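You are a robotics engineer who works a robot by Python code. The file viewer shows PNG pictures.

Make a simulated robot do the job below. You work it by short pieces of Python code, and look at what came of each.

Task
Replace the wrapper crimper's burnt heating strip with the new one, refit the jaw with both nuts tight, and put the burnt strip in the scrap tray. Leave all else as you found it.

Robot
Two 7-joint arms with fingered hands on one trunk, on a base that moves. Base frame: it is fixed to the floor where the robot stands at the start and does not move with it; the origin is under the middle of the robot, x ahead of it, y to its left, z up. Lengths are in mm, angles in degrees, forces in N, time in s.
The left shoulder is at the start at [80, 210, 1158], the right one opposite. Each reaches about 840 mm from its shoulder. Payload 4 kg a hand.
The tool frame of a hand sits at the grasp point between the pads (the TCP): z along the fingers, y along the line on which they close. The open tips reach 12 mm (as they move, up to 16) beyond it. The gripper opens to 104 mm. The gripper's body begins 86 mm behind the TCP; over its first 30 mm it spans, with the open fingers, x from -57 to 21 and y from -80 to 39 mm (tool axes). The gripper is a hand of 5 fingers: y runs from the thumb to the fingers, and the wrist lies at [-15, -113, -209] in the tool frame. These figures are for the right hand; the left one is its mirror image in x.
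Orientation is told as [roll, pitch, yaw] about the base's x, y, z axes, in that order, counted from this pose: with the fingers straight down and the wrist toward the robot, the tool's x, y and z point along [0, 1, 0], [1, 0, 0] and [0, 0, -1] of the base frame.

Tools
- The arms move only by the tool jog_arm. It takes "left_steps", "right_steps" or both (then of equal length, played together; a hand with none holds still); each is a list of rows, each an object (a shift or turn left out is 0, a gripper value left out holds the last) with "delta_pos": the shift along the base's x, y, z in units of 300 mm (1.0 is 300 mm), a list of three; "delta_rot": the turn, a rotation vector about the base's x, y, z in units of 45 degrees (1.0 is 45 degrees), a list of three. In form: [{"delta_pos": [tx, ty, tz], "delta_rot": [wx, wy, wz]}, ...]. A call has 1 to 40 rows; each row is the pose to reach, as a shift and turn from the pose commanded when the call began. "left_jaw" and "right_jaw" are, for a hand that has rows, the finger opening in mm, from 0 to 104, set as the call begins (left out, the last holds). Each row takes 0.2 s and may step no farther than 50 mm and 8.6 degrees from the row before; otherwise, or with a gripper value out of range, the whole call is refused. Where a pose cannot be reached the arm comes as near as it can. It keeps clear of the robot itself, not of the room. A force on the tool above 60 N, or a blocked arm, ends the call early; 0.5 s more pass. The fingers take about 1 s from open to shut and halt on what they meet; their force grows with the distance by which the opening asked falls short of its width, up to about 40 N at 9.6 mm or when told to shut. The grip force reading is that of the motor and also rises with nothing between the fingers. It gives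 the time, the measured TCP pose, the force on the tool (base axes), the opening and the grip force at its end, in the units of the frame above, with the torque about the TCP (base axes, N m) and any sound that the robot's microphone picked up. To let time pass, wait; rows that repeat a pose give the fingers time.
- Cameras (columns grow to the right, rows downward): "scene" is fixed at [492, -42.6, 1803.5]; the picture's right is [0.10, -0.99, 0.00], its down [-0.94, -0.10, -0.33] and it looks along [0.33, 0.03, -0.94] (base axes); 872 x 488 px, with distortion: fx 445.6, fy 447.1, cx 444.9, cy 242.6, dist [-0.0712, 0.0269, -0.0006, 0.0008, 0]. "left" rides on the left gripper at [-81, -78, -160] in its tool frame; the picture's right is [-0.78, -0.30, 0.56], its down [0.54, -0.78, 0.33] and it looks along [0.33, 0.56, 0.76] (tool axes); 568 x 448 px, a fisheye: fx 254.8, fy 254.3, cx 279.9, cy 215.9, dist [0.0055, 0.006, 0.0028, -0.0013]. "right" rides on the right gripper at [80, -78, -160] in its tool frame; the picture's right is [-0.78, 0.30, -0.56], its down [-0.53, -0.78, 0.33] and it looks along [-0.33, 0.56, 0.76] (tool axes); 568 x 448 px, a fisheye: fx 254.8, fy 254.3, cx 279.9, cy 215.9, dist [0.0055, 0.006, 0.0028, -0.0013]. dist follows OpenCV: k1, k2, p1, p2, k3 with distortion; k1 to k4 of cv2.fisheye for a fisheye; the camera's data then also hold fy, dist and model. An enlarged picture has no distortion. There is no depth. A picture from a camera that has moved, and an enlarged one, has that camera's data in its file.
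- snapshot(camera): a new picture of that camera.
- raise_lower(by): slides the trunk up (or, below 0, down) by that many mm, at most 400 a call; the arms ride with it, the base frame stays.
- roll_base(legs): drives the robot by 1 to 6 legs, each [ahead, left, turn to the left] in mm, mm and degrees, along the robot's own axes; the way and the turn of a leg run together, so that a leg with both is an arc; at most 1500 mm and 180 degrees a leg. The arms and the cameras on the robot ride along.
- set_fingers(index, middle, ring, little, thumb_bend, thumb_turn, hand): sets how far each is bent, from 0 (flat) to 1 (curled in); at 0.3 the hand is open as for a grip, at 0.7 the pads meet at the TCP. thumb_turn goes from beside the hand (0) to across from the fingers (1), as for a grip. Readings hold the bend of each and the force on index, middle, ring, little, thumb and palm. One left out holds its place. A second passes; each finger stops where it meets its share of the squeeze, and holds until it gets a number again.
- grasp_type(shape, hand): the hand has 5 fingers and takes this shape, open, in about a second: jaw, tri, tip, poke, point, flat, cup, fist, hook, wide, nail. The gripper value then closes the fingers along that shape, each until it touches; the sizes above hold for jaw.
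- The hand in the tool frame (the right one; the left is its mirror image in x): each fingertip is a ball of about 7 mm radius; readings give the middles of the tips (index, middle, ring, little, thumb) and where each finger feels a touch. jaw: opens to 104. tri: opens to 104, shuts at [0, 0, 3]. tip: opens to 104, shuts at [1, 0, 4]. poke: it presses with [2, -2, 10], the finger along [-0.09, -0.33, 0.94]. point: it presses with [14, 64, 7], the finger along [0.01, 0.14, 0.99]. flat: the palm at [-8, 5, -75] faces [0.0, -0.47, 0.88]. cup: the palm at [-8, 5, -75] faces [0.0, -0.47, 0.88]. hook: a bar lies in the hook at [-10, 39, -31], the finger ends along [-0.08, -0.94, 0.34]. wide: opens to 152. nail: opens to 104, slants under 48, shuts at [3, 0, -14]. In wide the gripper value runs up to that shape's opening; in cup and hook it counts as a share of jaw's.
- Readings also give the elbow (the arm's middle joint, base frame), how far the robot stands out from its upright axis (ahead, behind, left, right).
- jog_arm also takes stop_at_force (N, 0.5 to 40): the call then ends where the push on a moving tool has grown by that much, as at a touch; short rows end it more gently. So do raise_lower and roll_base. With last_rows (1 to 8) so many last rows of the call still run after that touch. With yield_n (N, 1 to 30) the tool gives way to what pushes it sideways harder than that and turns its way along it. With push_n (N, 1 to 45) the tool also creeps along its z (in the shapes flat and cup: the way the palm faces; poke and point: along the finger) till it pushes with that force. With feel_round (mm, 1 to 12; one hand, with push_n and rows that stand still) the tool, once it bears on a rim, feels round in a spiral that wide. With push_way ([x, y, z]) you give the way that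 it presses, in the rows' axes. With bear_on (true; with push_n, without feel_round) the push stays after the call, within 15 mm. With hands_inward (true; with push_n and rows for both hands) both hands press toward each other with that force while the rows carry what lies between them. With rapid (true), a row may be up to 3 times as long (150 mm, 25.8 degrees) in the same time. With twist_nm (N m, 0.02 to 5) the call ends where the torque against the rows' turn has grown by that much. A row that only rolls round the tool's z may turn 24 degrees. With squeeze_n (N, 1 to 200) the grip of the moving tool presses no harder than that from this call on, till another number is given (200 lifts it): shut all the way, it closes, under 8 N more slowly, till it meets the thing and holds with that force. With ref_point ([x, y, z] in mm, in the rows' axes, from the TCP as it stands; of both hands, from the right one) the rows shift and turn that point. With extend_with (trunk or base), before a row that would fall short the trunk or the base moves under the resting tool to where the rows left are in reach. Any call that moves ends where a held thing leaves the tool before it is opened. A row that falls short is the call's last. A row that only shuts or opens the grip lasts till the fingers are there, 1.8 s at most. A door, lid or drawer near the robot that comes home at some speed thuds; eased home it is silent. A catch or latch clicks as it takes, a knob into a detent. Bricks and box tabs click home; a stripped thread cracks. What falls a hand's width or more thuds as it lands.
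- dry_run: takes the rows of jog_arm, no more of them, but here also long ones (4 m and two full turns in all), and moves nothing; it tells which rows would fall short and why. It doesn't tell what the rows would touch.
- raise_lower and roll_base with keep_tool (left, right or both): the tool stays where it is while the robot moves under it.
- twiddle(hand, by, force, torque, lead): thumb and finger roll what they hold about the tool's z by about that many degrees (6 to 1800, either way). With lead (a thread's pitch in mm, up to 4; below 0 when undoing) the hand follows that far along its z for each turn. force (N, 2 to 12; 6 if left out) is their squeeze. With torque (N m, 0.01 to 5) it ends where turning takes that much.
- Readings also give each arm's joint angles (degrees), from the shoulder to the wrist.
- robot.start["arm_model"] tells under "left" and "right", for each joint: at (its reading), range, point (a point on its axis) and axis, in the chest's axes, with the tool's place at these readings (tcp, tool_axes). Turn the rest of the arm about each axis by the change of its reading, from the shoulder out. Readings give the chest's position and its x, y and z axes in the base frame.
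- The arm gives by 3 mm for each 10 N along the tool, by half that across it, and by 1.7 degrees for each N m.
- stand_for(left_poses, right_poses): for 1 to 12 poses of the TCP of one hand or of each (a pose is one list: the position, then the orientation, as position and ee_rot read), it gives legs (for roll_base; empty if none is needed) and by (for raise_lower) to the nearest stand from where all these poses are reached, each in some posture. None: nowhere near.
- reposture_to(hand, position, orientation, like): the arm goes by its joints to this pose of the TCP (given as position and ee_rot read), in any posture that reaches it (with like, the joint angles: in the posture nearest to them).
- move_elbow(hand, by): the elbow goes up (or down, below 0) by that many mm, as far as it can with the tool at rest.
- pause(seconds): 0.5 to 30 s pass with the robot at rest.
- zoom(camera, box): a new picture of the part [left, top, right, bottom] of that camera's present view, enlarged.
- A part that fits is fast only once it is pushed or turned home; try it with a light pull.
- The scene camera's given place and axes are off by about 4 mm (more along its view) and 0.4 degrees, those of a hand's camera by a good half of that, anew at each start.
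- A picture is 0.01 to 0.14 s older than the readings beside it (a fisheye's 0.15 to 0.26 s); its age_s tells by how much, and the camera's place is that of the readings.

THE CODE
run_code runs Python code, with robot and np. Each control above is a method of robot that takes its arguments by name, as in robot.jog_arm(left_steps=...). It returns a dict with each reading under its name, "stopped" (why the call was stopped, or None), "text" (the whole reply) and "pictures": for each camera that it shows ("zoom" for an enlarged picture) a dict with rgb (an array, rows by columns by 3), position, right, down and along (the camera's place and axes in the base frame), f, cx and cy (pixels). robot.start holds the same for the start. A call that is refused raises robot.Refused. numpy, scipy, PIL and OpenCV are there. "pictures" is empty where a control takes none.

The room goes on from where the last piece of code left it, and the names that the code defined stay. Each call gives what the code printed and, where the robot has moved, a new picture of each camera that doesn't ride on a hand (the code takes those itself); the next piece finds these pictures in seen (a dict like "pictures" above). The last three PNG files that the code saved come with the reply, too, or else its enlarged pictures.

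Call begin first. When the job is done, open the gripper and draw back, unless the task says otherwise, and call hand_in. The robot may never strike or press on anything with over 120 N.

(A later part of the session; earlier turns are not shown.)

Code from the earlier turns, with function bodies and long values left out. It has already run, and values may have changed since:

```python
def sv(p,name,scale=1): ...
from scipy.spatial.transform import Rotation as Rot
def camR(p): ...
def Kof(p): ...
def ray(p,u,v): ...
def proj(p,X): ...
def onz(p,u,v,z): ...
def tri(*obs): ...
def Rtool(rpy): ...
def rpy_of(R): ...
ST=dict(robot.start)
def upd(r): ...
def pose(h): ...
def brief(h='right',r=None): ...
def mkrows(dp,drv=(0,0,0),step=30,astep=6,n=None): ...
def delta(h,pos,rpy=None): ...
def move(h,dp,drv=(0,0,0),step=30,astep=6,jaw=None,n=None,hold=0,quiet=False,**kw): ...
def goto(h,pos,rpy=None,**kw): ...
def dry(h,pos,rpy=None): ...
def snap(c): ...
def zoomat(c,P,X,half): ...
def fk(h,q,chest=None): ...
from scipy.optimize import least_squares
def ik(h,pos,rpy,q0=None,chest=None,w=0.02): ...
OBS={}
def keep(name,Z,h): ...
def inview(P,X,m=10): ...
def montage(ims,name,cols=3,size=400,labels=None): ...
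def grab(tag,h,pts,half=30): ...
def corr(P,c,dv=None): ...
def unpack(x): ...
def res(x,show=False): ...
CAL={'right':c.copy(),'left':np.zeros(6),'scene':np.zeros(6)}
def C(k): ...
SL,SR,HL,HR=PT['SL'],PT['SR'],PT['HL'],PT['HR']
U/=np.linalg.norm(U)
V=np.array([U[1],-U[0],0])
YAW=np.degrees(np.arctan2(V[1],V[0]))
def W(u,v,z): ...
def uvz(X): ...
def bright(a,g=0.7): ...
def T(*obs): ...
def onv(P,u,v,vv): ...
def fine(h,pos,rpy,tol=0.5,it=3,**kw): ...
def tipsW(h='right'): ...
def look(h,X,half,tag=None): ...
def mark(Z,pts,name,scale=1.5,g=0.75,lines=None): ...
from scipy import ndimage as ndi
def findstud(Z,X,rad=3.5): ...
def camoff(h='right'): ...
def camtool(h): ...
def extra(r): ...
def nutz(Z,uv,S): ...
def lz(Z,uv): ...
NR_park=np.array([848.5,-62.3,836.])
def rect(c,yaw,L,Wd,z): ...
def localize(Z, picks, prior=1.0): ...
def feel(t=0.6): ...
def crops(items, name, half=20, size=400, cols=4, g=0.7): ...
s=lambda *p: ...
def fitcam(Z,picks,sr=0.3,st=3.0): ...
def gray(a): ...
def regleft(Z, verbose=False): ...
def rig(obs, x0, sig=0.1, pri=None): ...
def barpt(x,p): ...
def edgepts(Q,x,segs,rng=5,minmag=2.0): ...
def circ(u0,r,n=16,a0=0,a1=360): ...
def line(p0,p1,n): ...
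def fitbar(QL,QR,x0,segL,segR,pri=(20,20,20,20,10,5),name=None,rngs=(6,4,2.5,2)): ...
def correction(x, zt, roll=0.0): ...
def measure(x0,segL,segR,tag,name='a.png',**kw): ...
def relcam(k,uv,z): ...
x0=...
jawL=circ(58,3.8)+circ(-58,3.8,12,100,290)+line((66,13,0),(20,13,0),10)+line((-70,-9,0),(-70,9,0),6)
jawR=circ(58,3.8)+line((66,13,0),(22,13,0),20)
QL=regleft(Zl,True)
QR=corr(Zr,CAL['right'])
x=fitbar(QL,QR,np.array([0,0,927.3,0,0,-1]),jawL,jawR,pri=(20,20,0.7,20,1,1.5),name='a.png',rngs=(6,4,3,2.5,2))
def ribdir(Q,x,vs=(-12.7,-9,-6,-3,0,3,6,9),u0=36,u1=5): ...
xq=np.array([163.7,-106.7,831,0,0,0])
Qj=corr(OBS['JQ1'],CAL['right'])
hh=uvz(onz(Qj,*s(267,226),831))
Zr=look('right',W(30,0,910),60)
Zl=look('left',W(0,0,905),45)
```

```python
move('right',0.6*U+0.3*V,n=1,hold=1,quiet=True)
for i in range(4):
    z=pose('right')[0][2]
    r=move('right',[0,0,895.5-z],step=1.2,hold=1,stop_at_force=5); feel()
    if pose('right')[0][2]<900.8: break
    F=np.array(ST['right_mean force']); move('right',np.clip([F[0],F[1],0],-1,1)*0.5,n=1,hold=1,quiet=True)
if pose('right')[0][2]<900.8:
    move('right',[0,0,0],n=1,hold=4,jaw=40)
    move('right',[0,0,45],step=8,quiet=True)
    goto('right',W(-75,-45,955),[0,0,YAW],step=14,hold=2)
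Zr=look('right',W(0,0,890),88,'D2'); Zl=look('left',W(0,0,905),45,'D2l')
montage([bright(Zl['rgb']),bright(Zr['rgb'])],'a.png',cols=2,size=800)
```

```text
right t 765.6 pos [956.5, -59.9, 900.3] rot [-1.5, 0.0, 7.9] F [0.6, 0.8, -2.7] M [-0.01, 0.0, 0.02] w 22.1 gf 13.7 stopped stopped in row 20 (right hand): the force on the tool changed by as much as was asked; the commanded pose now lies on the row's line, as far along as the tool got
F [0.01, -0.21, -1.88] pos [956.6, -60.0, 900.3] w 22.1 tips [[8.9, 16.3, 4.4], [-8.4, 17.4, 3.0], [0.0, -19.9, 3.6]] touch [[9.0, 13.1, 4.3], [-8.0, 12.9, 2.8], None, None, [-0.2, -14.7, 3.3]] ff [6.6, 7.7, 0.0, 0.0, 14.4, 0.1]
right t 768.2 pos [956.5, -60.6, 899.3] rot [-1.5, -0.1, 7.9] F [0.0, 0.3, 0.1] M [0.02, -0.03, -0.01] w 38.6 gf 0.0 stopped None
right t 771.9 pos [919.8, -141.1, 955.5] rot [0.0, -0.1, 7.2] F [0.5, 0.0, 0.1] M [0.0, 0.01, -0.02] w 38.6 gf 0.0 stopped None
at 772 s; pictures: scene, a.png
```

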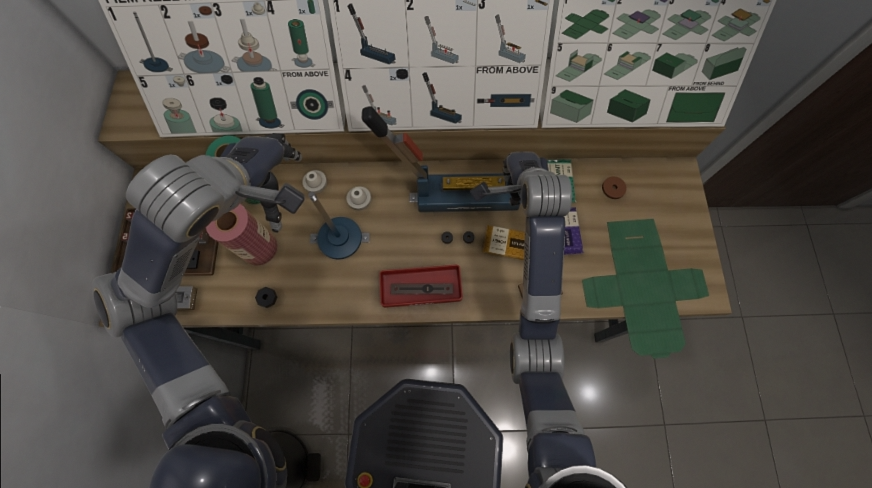

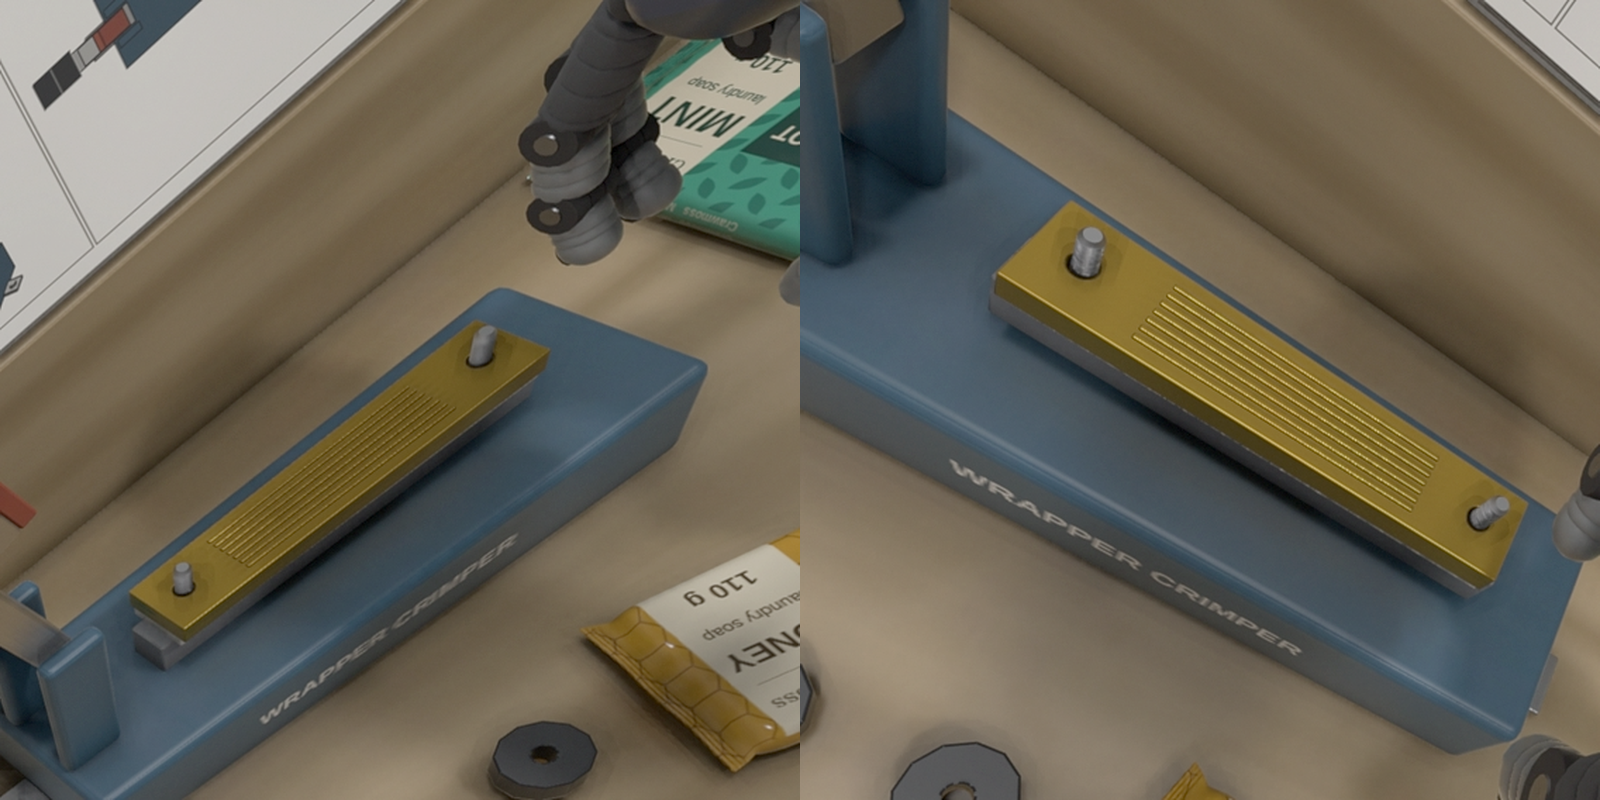

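```python
goto('right',[850,-63,950],[0,0,YAW],step=18,quiet=True)
r=upd(robot.grasp_type(shape='tip',hand='right'))
move('right',[0,0,0],n=1,hold=3,jaw=42,quiet=True)
goto('right',[849,-63,880],[0,0,YAW],step=14,quiet=True)
goto('right',[849,-63,858],[0,0,YAW],step=8,hold=3)
Z=look('right',NR_park,40,'K1'); mark(Z,[NR_park],'a.png')
# unique samples of camera-in-tool
sm={}
for k,P in OBS.items():
    if P['hand']=='right': sm[tuple(np.round(P['position'],0))]=Rtool(P['te']).T@(P['position']-P['tp'])
sm=np.array(list(sm.values())); print(len(sm),sm.mean(0),sm.std(0))
RCT=camtool('right')[0]; CT=sm.mean(0)+RCT@CAL['right'][3:6]; print(CT)
```

```text
right t 779.8 pos [849.2, -63.5, 856.7] rot [-0.1, 0.0, 7.3] F [-0.5, -0.7, 0.1] M [-0.05, 0.0, 0.0] w 40.0 gf 0.0 stopped None
39 [  81.44  -78.78 -160.25] [0.99 0.82 0.83]
[  80.96  -83.   -158.26]
at 780 s; pictures: scene, a.png
```

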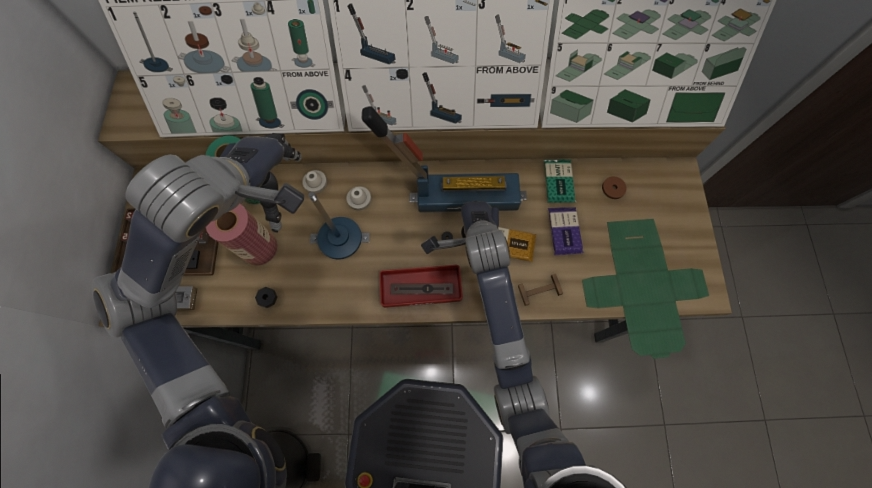

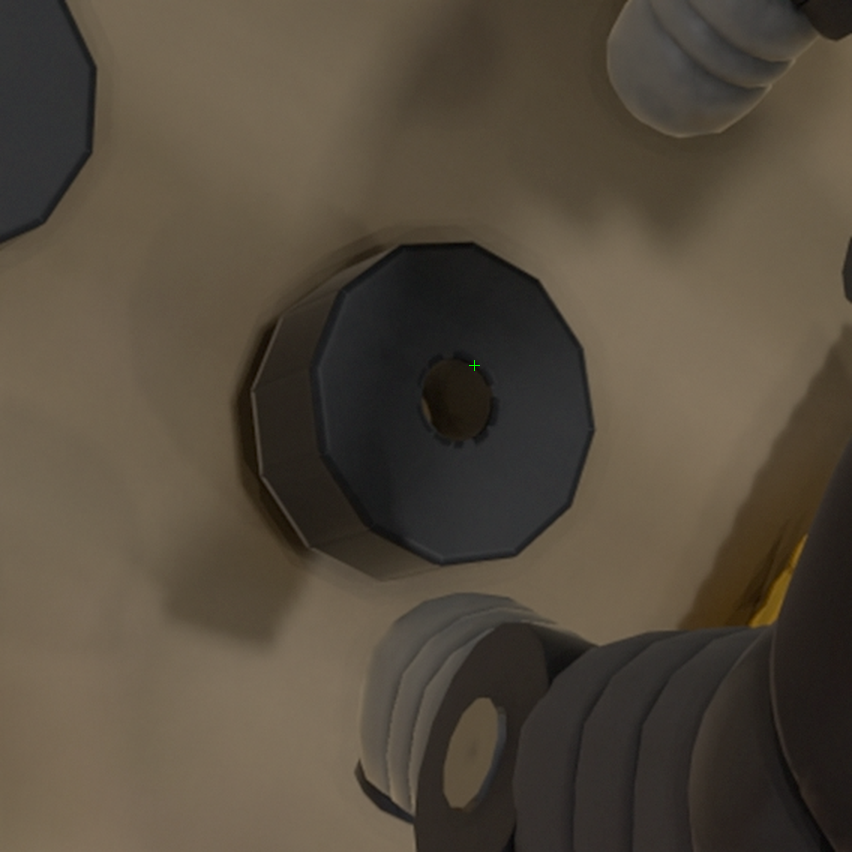

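```python
def polyfit_nut(Z,vs,z):
    Q=corr(Z,CAL[Z['hand']]); P=np.array([onz(Q,*p,z) for p in vs]); c=P.mean(0); d=P-c
    ang=np.degrees(np.angle(np.mean(np.exp(12j*np.arctan2(d[:,1],d[:,0]))))/12)
    return c,2*np.linalg.norm(d,axis=1).mean(),ang,Q
vs=[s(*p) for p in [(400,245),(473,243),(538,279),(583,348),(594,430),(572,504),(518,555),(443,564),(372,529),(322,456),(311,369),(338,291)]]
for z in (833,835,837):
    c_,D,ang,Q=polyfit_nut(OBS['K1'],vs,z); print(z,c_,D,ang,onz(Q,*s(458.5,400),z))
def tcp_cam(Z):
    Q=corr(Z,CAL['right']); return Q['position']-Rtool(Z['te'])@CT
print(tcp_cam(OBS['K1']),OBS['K1']['tp'])
print(T(('K1',*s(458.5,400)),('PK1',321,266)))
Qs,t=localize(OBS['S3'],[(np.array([831,89.5,831])+58*U,(198,207)),(np.array([831,89.5,831])-58*U,(487,208))],prior=3); print(t)
print(tri((Qs,719.5,201.5),(corr(OBS['K1'],CAL['right']),*s(458.5,400))))
```

```text
833 [846.63 -63.53 833.  ] 27.366589741967285 -5.328864126786258 [846.62 -63.61 833.  ]
835 [845.65 -62.76 835.  ] 27.06685784534265 -5.328864126786184 [845.64 -62.84 835.  ]
837 [844.66 -61.99 837.  ] 26.767125948718014 -5.328864126786196 [844.66 -62.07 837.  ]
[849.52 -63.25 857.49] [849.2 -63.5 856.7]
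(array([ 895.02, -101.2 ,  735.11]), array([0.32, 0.32]))
[-4.13 -0.22 -0.09]
(array([844.84, -60.89, 839.49]), array([1.32, 1.32]))
at 780 s; pictures: none, as the robot has not moved
```

```python
c_,D,ang,Q=polyfit_nut(OBS['K1'],vs,837)
d=c_+1.5*V-tcp_cam(OBS['K1']); d[2]=0
move('right',d+[0,0,-10],[0,0,2.3],step=4,hold=1,quiet=True)
move('right',[0,0,-12.8],step=2,hold=2,stop_at_force=3)
Z=look('right',c_,40,'K2'); mark(Z,[c_],'a.png',scale=1)
move('right',[0,0,0],n=1,hold=8,jaw=0,squeeze_n=8); feel()
Z=look('right',c_,40,'K3'); mark(Z,[c_],'b.png',scale=1)
move('right',[0,0,12],step=3,hold=2); feel()
Z=look('right',c_+[0,0,12],40,'K4'); mark(Z,[],'c.png',scale=1)
```

```text
right t 782.9 pos [843.0, -61.7, 834.7] rot [0.3, 0.1, 9.7] F [-1.1, 0.5, -0.1] M [0.0, 0.01, 0.01] w 40.0 gf 0.1 stopped None
right t 785.7 pos [843.0, -61.7, 834.7] rot [0.3, 0.1, 9.7] F [-0.8, -0.6, -0.2] M [-0.01, 0.0, 0.02] w 20.1 gf 8.4 stopped None
F [-0.34, 0.34, -0.46] pos [843.0, -61.7, 834.7] w 20.1 tips [[0.5, 17.6, 4.4], [-9.5, -2.4, -58.1], [0.5, -18.0, 2.8]] touch [[0.2, 14.7, 4.6], None, None, None, [-0.4, -12.6, 2.6]] ff [7.7, 0.0, 0.0, 0.1, 7.7, 0.0]
right t 787.6 pos [845.4, -61.0, 847.7] rot [0.3, 0.1, 9.7] F [-0.1, -0.2, -0.1] M [-0.02, 0.01, 0.02] w 19.7 gf 8.0 stopped None
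F [-0.28, 0.4, 0.08] pos [845.4, -61.0, 847.6] w 19.7 tips [[0.5, 17.6, 4.4], [-9.5, -2.4, -58.1], [-1.2, -17.4, 3.0]] touch [[-0.2, 14.7, 4.2], None, None, None, [-0.4, -11.7, 3.6]] ff [7.6, 0.1, 0.0, 0.0, 7.6, 0.0]
at 788 s; pictures: scene, a.png, b.png, c.png
```

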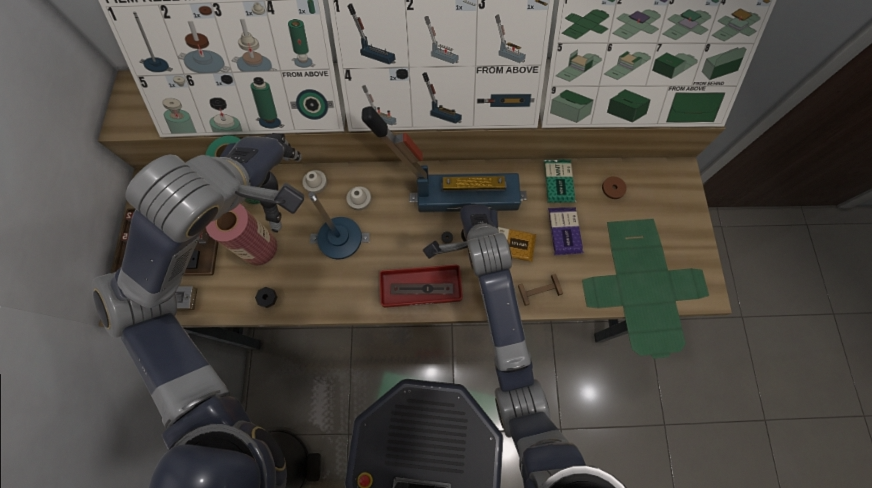

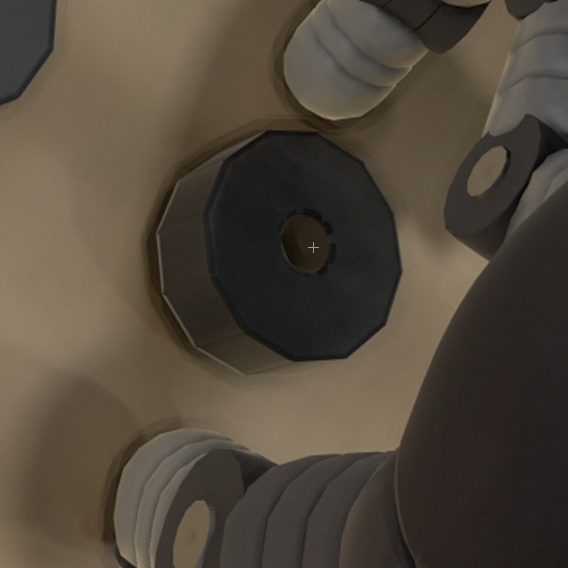

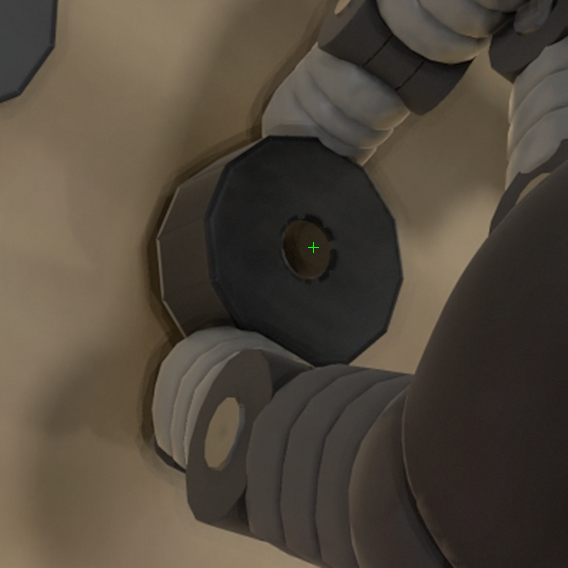

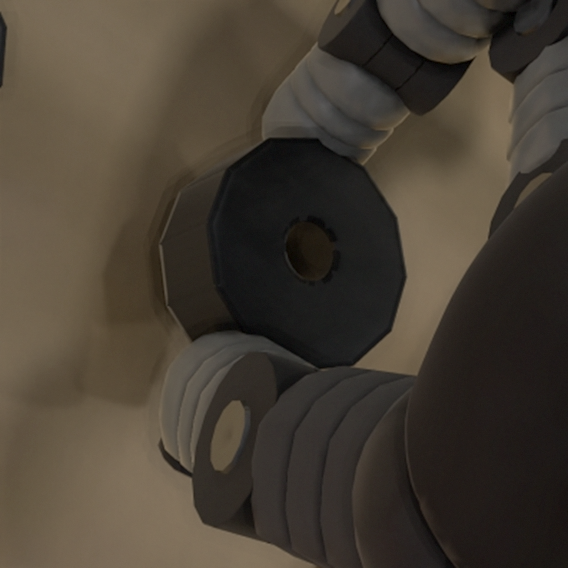

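```python
move('right',[0,0,40],step=10,quiet=True)
goto('right',[875,-85,950],[0,0,25],step=12,astep=4,quiet=True)
goto('right',[SR[0]+1,SR[1]+1,952],[0,0,57],step=12,astep=4,hold=3); feel()
Zr=look('right',SR+[0,0,22],50,'M1r'); Zl=look('left',W(0,0,905),45,'M1l')
montage([bright(Zl['rgb']),bright(Zr['rgb'],0.6)],'a.png',cols=2,size=852)
```

```text
right t 794.3 pos [963.8, -120.9, 952.8] rot [0.1, -0.1, 56.9] F [1.2, 0.6, 0.1] M [-0.02, -0.01, 0.02] w 20.3 gf 7.5 stopped None
F [-0.18, -0.44, 0.04] pos [963.9, -120.8, 952.6] w 20.3 tips [[0.5, 17.6, 4.4], [-9.5, -2.4, -58.1], [-0.4, -17.6, 2.3]] touch [[-0.8, 12.6, 3.9], None, None, None, [0.2, -12.7, 3.3]] ff [8.6, 0.1, 0.0, 0.0, 8.5, 0.0]
at 795 s; pictures: scene, a.png
```

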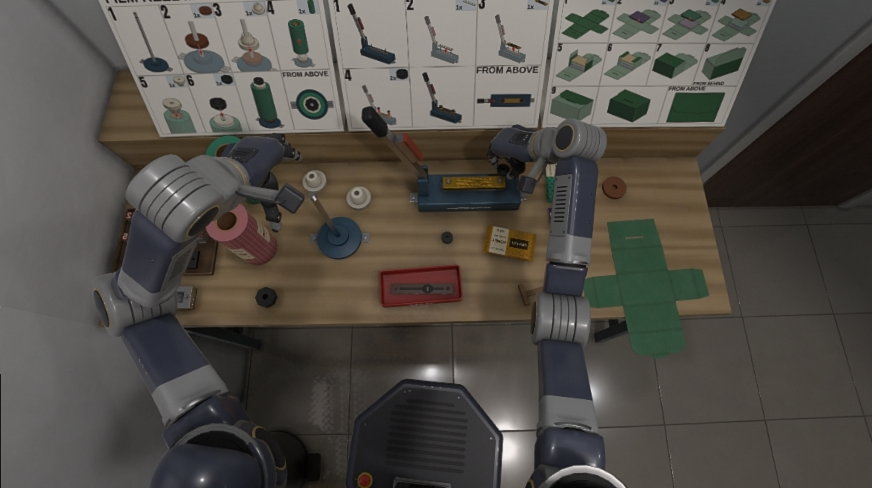

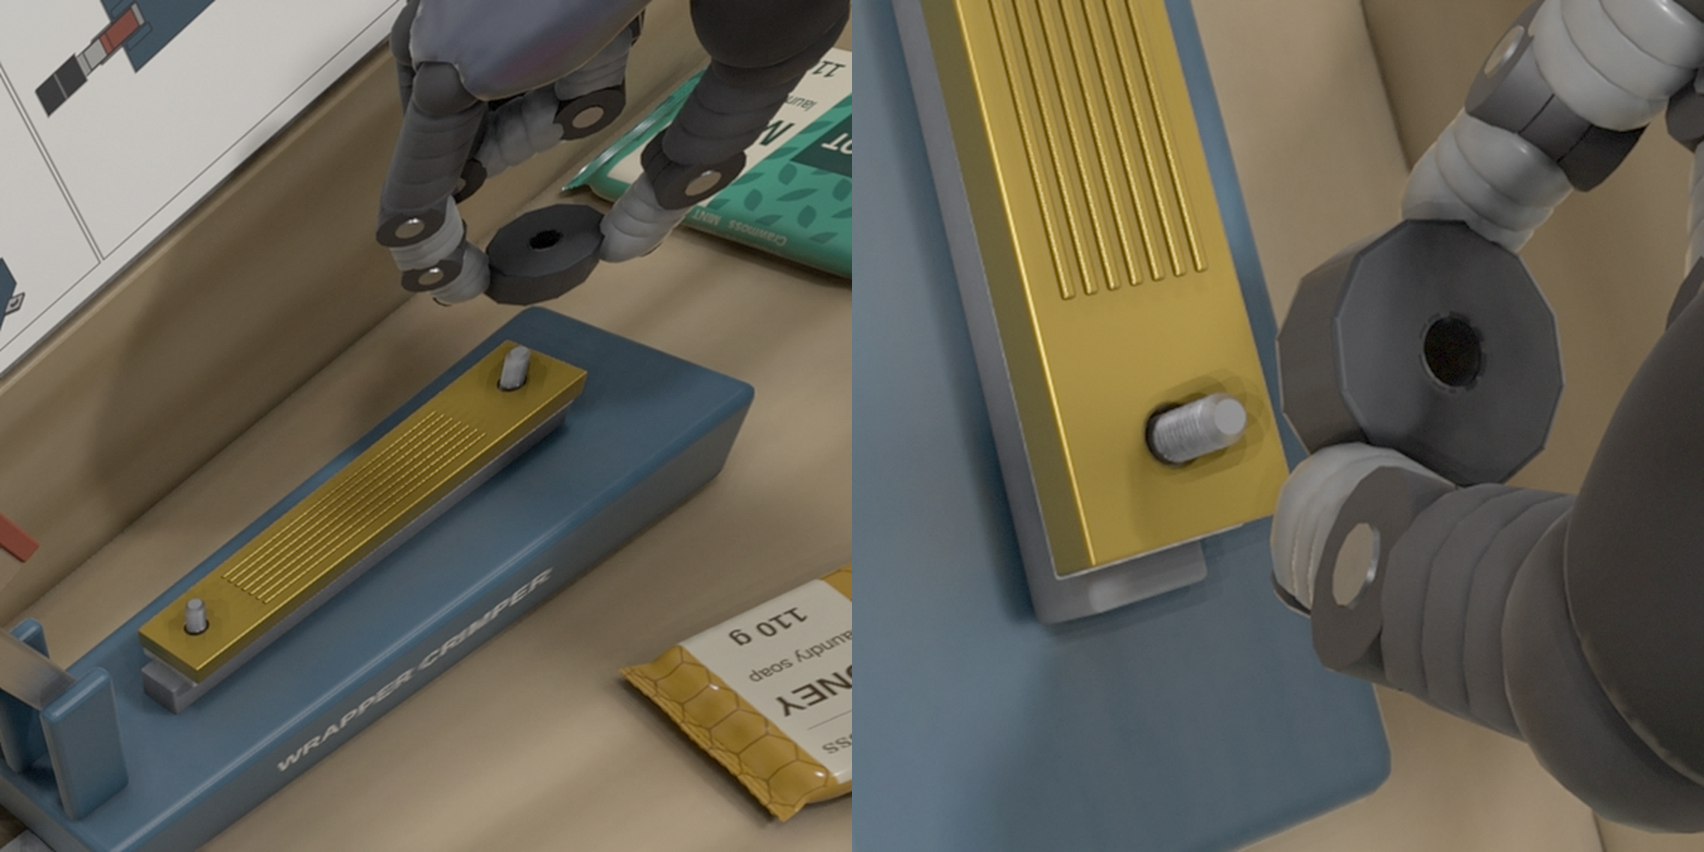

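```python
def nutsegs(ph,R=13.45,h=12.0,top=range(12),bot=()):
    out=[]
    for zz,idx in((0,top),(-h,bot)):
        for k in idx:
            a=np.radians(ph+30*k); b=a+np.radians(30); p0=np.array([R*np.cos(a),R*np.sin(a),zz]); p1=np.array([R*np.cos(b),R*np.sin(b),zz])
            out+=line(p0+0.25*(p1-p0),p0+0.75*(p1-p0),3)
    return out
QL=regleft(OBS['M1l'],True); QR,t=localize(OBS['M1r'],[(SR,s(378,414))]); print(t)
X,e=tri((QL,*s(545,239)),(QR,*s(602,351))); print('hole top',uvz(X),e,'minus stud',X-SR,'in tool',Rtool(OBS['M1r']['te']).T@(X-QR['position'])+CT)
Zz=look('right',X-[0,0,5],26,'M1z'); sv({'rgb':bright(Zz['rgb'],0.55)},'a.png',2)
crops([('M1l',s(545,239)),('M1r',s(602,351)),('M1r',s(378,414))],'b.png',half=33,cols=3)
```

```text
reg 6 [ 0.15 -0.02] [0.07 0.08]
[-0.46  1.09 -0.12]
hole top [-59.87   1.34 954.64] [0.28 0.28] minus stud [ 1.58 -1.75 42.28] in tool [-0.85 -1.68 -2.43]
at 795 s; pictures: a.png, b.png
```

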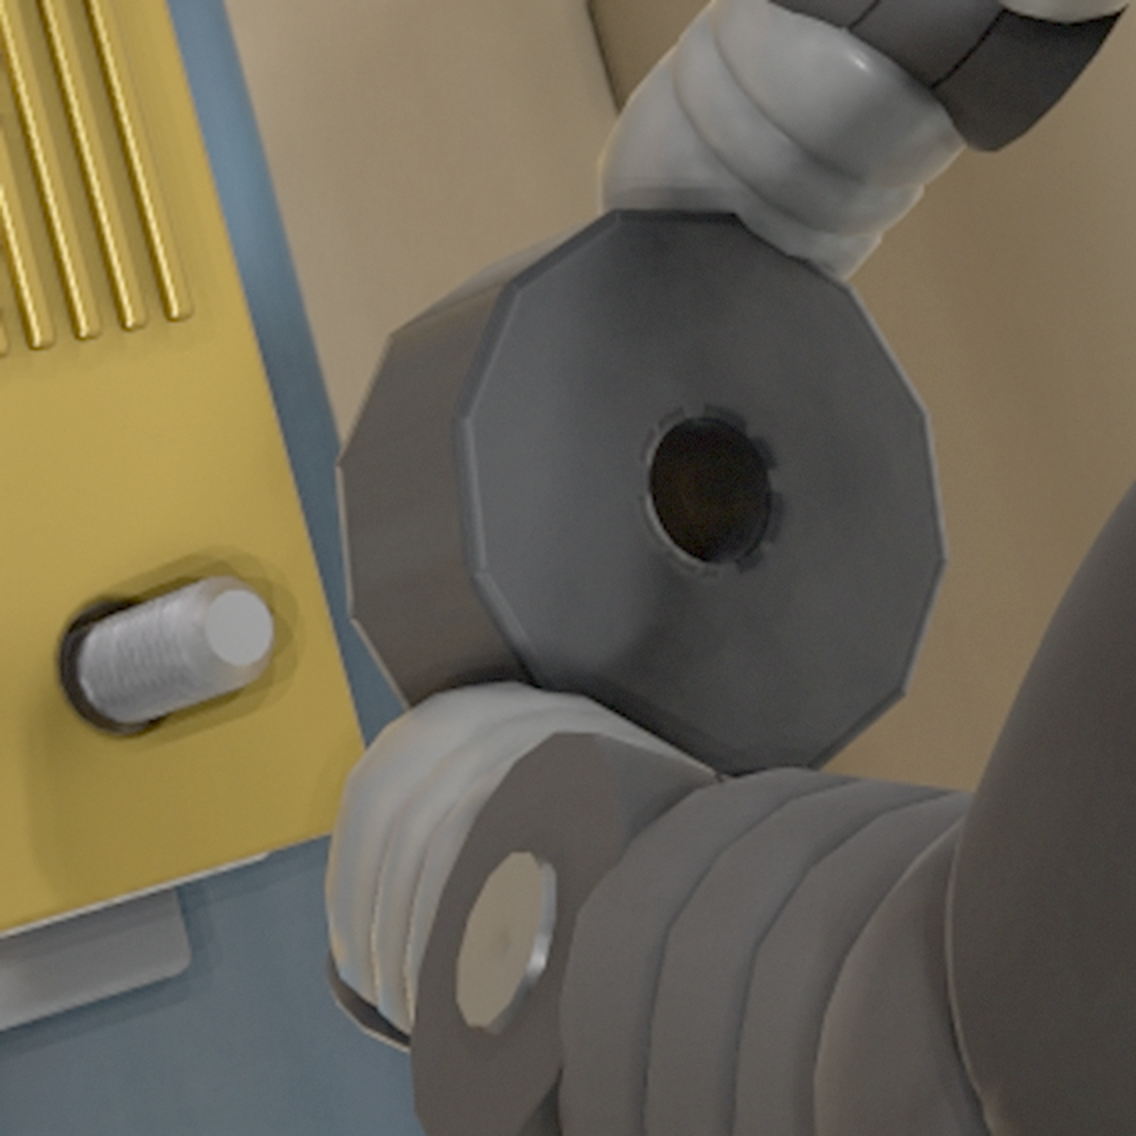

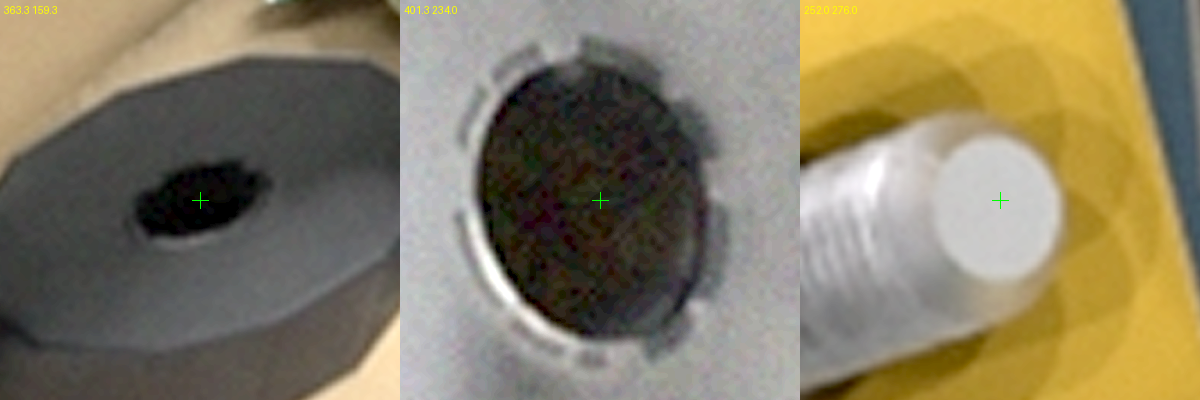

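```python
def nutfit(Q,top,bot,c0,R=13.45,h=None):
    # top/bot: pixel lists of corners; each is matched to the nearest model corner
    def model(x):
        Rm=Rot.from_rotvec(np.radians([x[3],x[4],0])).as_matrix(); a=np.radians(x[5]+30*np.arange(12)); ring=np.c_[R*np.cos(a),R*np.sin(a),np.zeros(12)]
        return x[:3]+ring@Rm.T, x[:3]+(ring-[0,0,x[6]])@Rm.T
    def f(x):
        Tm,Bt=model(x); out=[]
        for pts,M in((top,Tm),(bot,Bt)):
            pp=np.array([proj(Q,m) for m in M])
            for p in pts: d=pp-p; out+=list(d[np.argmin(np.linalg.norm(d,axis=1))])
        return np.r_[out,0 if h is None else (x[6]-h)*50]
    best=min((least_squares(f,np.r_[c0,0,0,ph,11.5 if h is None else h]) for ph in (0,10,20)),key=lambda r:r.cost)
    x=best.x; ax=Rot.from_rotvec(np.radians([x[3],x[4],0])).apply([0,0,1]); print('centre',x[:3],'tilt xy',x[3:5],'phase',x[5].round(1),'h',x[6].round(2),'rms',np.sqrt(np.mean(best.fun**2)).round(2)); return x,ax
Q=corr(OBS['K1'],CAL['right'])
x1,_=nutfit(Q,[s(*p) for p in [(399,244),(474,242),(539,278),(584,347),(595,430),(573,505),(518,556),(442,565),(370,530),(320,457),(309,368),(337,290)]],[s(*p) for p in [(278,316),(251,396),(259,474),(307,546),(381,579)]],c_)
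QR,t=localize(OBS['M1z'],[(SR,(120,314))])
x2,ax=nutfit(QR,[np.array(p)/2 for p in [(614,210),(738,213),(851,284),(928,413),(947,559),(906,695),(820,766),(474,573),(456,417),(505,284)]],[np.array(p)/2 for p in [(389,333),(337,466),(351,619)]],X,h=x1[6])
print(X,ax)
```

```text
centre [845.06 -62.24 836.19] tilt xy [-0.88 -1.37] phase -5.3 h 11.16 rms 0.98
centre [ 963.24 -119.76  952.64] tilt xy [ 0.15 -0.91] phase 11.6 h 11.16 rms 1.52
[ 962.24 -120.38  954.64] [-0.02 -0.    1.  ]
at 795 s; pictures: none, as the robot has not moved
```

```python
QR,t=localize(OBS['M1r'],[(SR,(251.7,277.2))])
X,e=tri((QL,363.1,159.7),(QR,400,234.2)); print(X-SR,e)
HC=camR(QR).T@(X-QR['position'])
d=SR-X; move('right',[d[0],d[1],930.8-X[2]],step=3,hold=4,stop_at_force=2.5)
Zr=look('right',SR+[0,0,10],50,'M2r'); Zl=look('left',W(0,0,905),45,'M2l')
QL=regleft(Zl,True); QR=corr(Zr,CAL['right']); Xr=QR['position']+camR(QR)@HC; print('by right cam pose',Xr-SR)
pl=proj(QL,[SR[0],SR[1],930.8]); print(pl)
crops([('M2l',pl),('M2r',proj(QR,Xr))],'b.png',half=33,cols=2)
montage([bright(Zl['rgb']),bright(Zr['rgb'],0.6)],'a.png',cols=2,size=852)
```

```text
[ 1.46 -1.58 42.28] [0.3 0.3]
right t 797.5 pos [962.1, -118.5, 928.5] rot [0.1, -0.1, 56.8] F [-0.5, 0.3, 0.0] M [0.01, 0.0, -0.03] w 20.5 gf 7.9 stopped None
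reg 6 [0.1 0. ] [0.06 0.05]
by right cam pose [ 0.27 -0.49 18.17]
[352.65 205.19]
at 798 s; pictures: scene, b.png, a.png
```

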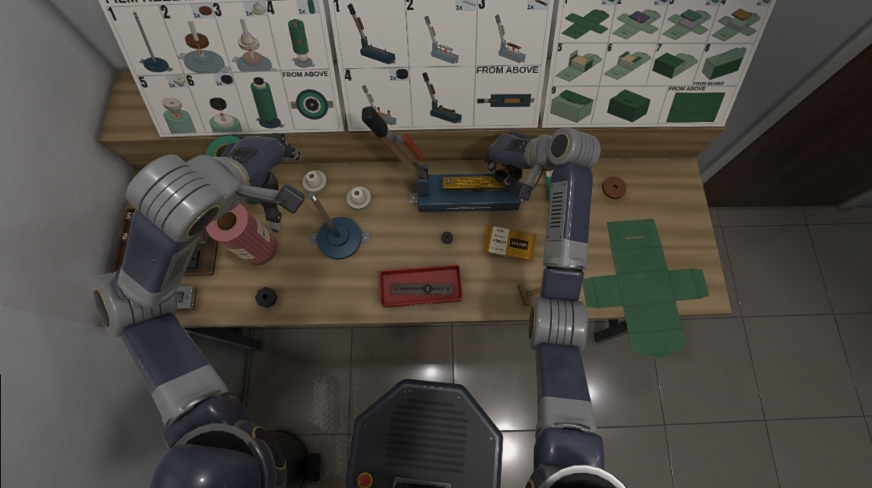

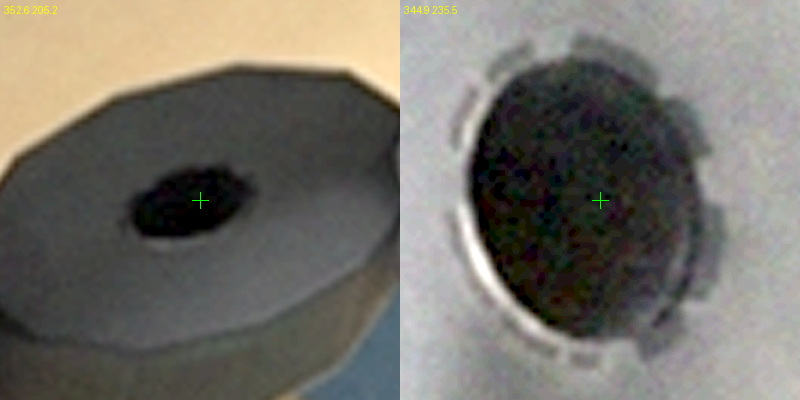

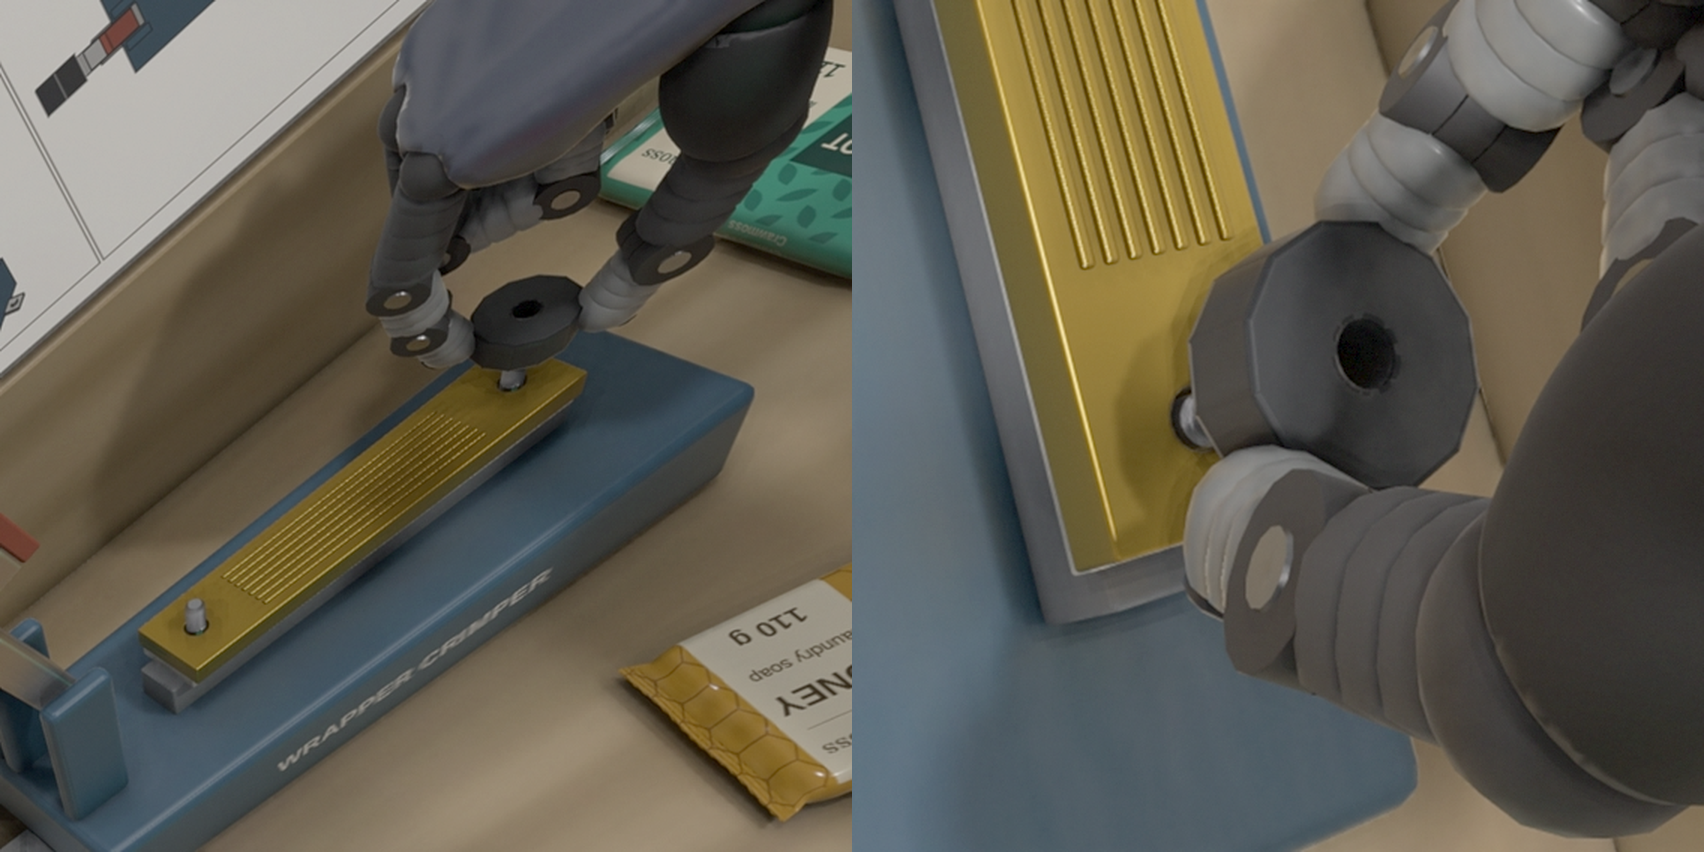

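```python
r=move('right',[0.1,-0.2,-16],step=0.7,stop_at_force=2.5); feel()
def nuttop(S,z0,tag,half=33):
    Zl=look('left',W(0,0,905),45,tag); QL=regleft(Zl); return QL,Zl
QL,Zl=nuttop(SR,919,'M3l'); Zr=look('right',SR+[0,0,5],50,'M3r')
mk=[proj(QL,[SR[0],SR[1],z]) for z in (913.8,919,925,929)]; print(mk)
crops([('M3l',mk[1])],'b.png',half=33,cols=1)
montage([bright(Zl['rgb']),bright(Zr['rgb'],0.6)],'a.png',cols=2,size=852)
```

```text
right t 802.2 pos [960.5, -118.1, 915.1] rot [0.0, -0.1, 56.8] F [2.4, -0.3, 1.2] M [0.01, 0.04, -0.01] w 19.5 gf 7.9 stopped stopped in row 21 (right hand): the force on the tool changed by as much as was asked; the commanded pose now lies on the row's line, as far along as the tool got
F [1.88, -0.16, 1.29] pos [960.5, -118.1, 915.1] w 19.5 tips [[0.5, 17.6, 4.4], [-9.5, -2.4, -58.1], [-0.4, -17.6, 2.3]] touch [[0.0, 13.9, 3.9], None, None, None, [0.9, -12.0, 3.3]] ff [8.3, 0.1, 0.0, 0.0, 7.5, 0.1]
[array([346.41, 232.07]), array([348.29, 224.05]), array([350.5 , 214.59]), array([352.  , 208.16])]
at 803 s; pictures: scene, b.png, a.png
```

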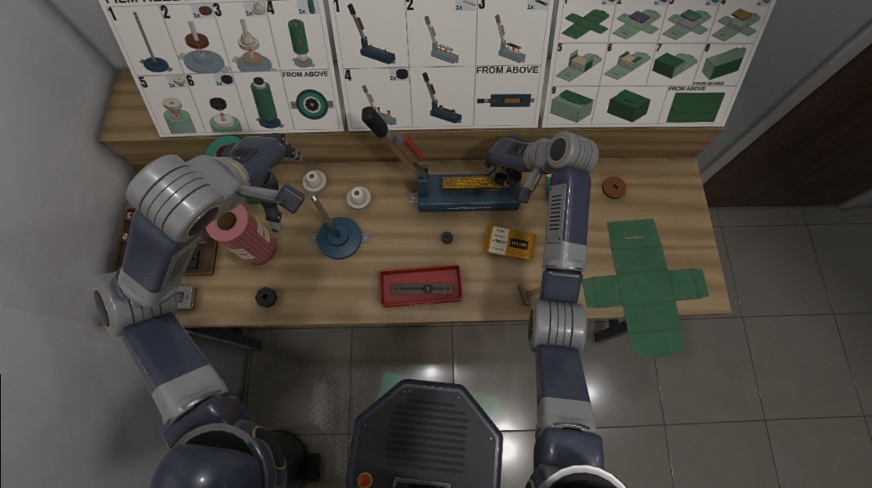

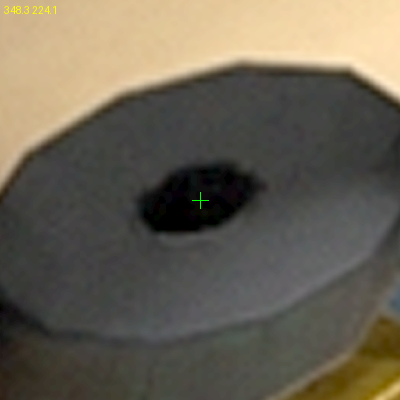

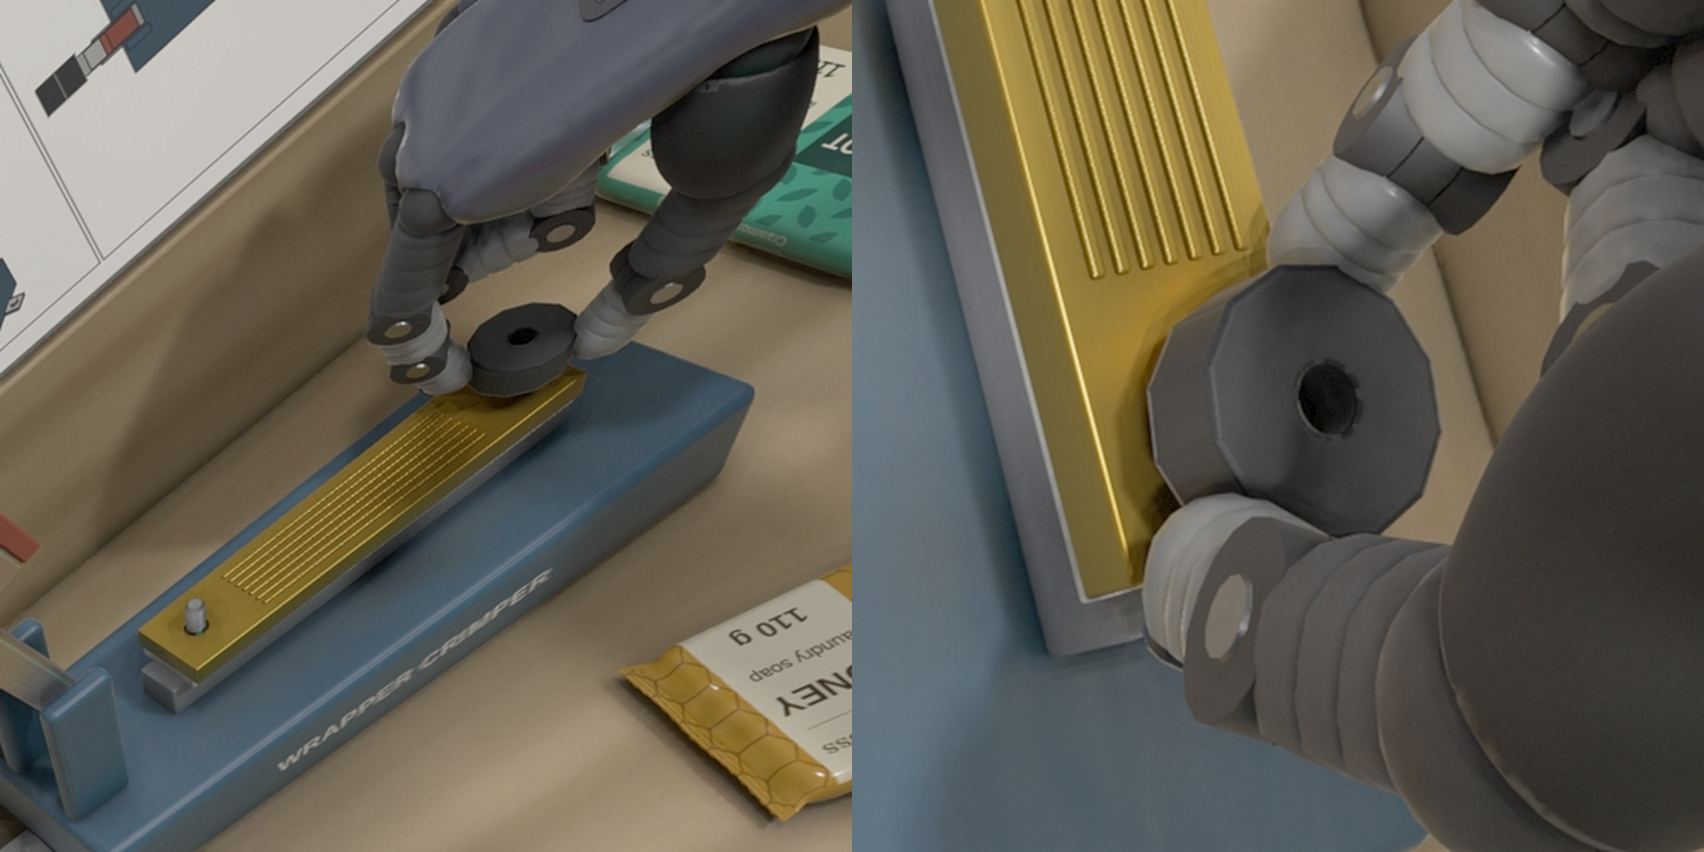

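```python
move('right',[0.8,0,0],n=1,hold=2,quiet=True); feel()
r=upd(robot.twiddle(hand='right',by=420,force=7,lead=1.25,torque=0.12)); extra(r); brief()
def nutheight(S,tag):
    Zl=look('left',W(0,0,905),45,tag); QL=regleft(Zl); g=ndi.gaussian_filter(gray(Zl['rgb']),1.0)
    best=None
    for z in np.arange(910,923,0.1):
        a=np.radians(np.arange(0,360,20)); val=0
        for rr,w in((0,1),(1.5,1),(2.6,1),(4.3,-1.5),(5.2,-1.5)):
            pp=np.array([proj(QL,[S[0]+rr*np.cos(t),S[1]+rr*np.sin(t),z]) for t in a]); val+=w*ndi.map_coordinates(g,pp.T[::-1],order=1).mean()
        if best is None or val<best[0]: best=(val,z)
    return round(best[1],1),Zl,QL
z,Zl,QL=nutheight(SR,'M4l'); print('nut top',z)
Zr=look('right',SR+[0,0,5],50,'M4r')
montage([bright(Zl['rgb']),bright(Zr['rgb'],0.6)],'a.png',cols=2,size=700)
```

```text
F [-0.08, -0.64, 0.04] pos [960.9, -118.1, 915.3] w 19.5 tips [[0.5, 17.6, 4.4], [-9.5, -2.4, -58.1], [-0.4, -17.6, 2.3]] touch [[0.2, 12.3, 3.6], None, None, None, [0.1, -13.1, 2.6]] ff [7.4, 0.0, 0.0, 0.1, 8.2, 0.1]
fingers rolled: 424.0|strokes: 11 | stopped: None
right t 826.5 pos [962.0, -118.5, 914.3] rot [0.1, -0.1, 56.8] F [0.1, -0.3, -0.3] M [0.0, -0.03, -0.01] w 20.9 gf 0.1 stopped None
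nut top 917.7
at 827 s; pictures: scene, a.png
```

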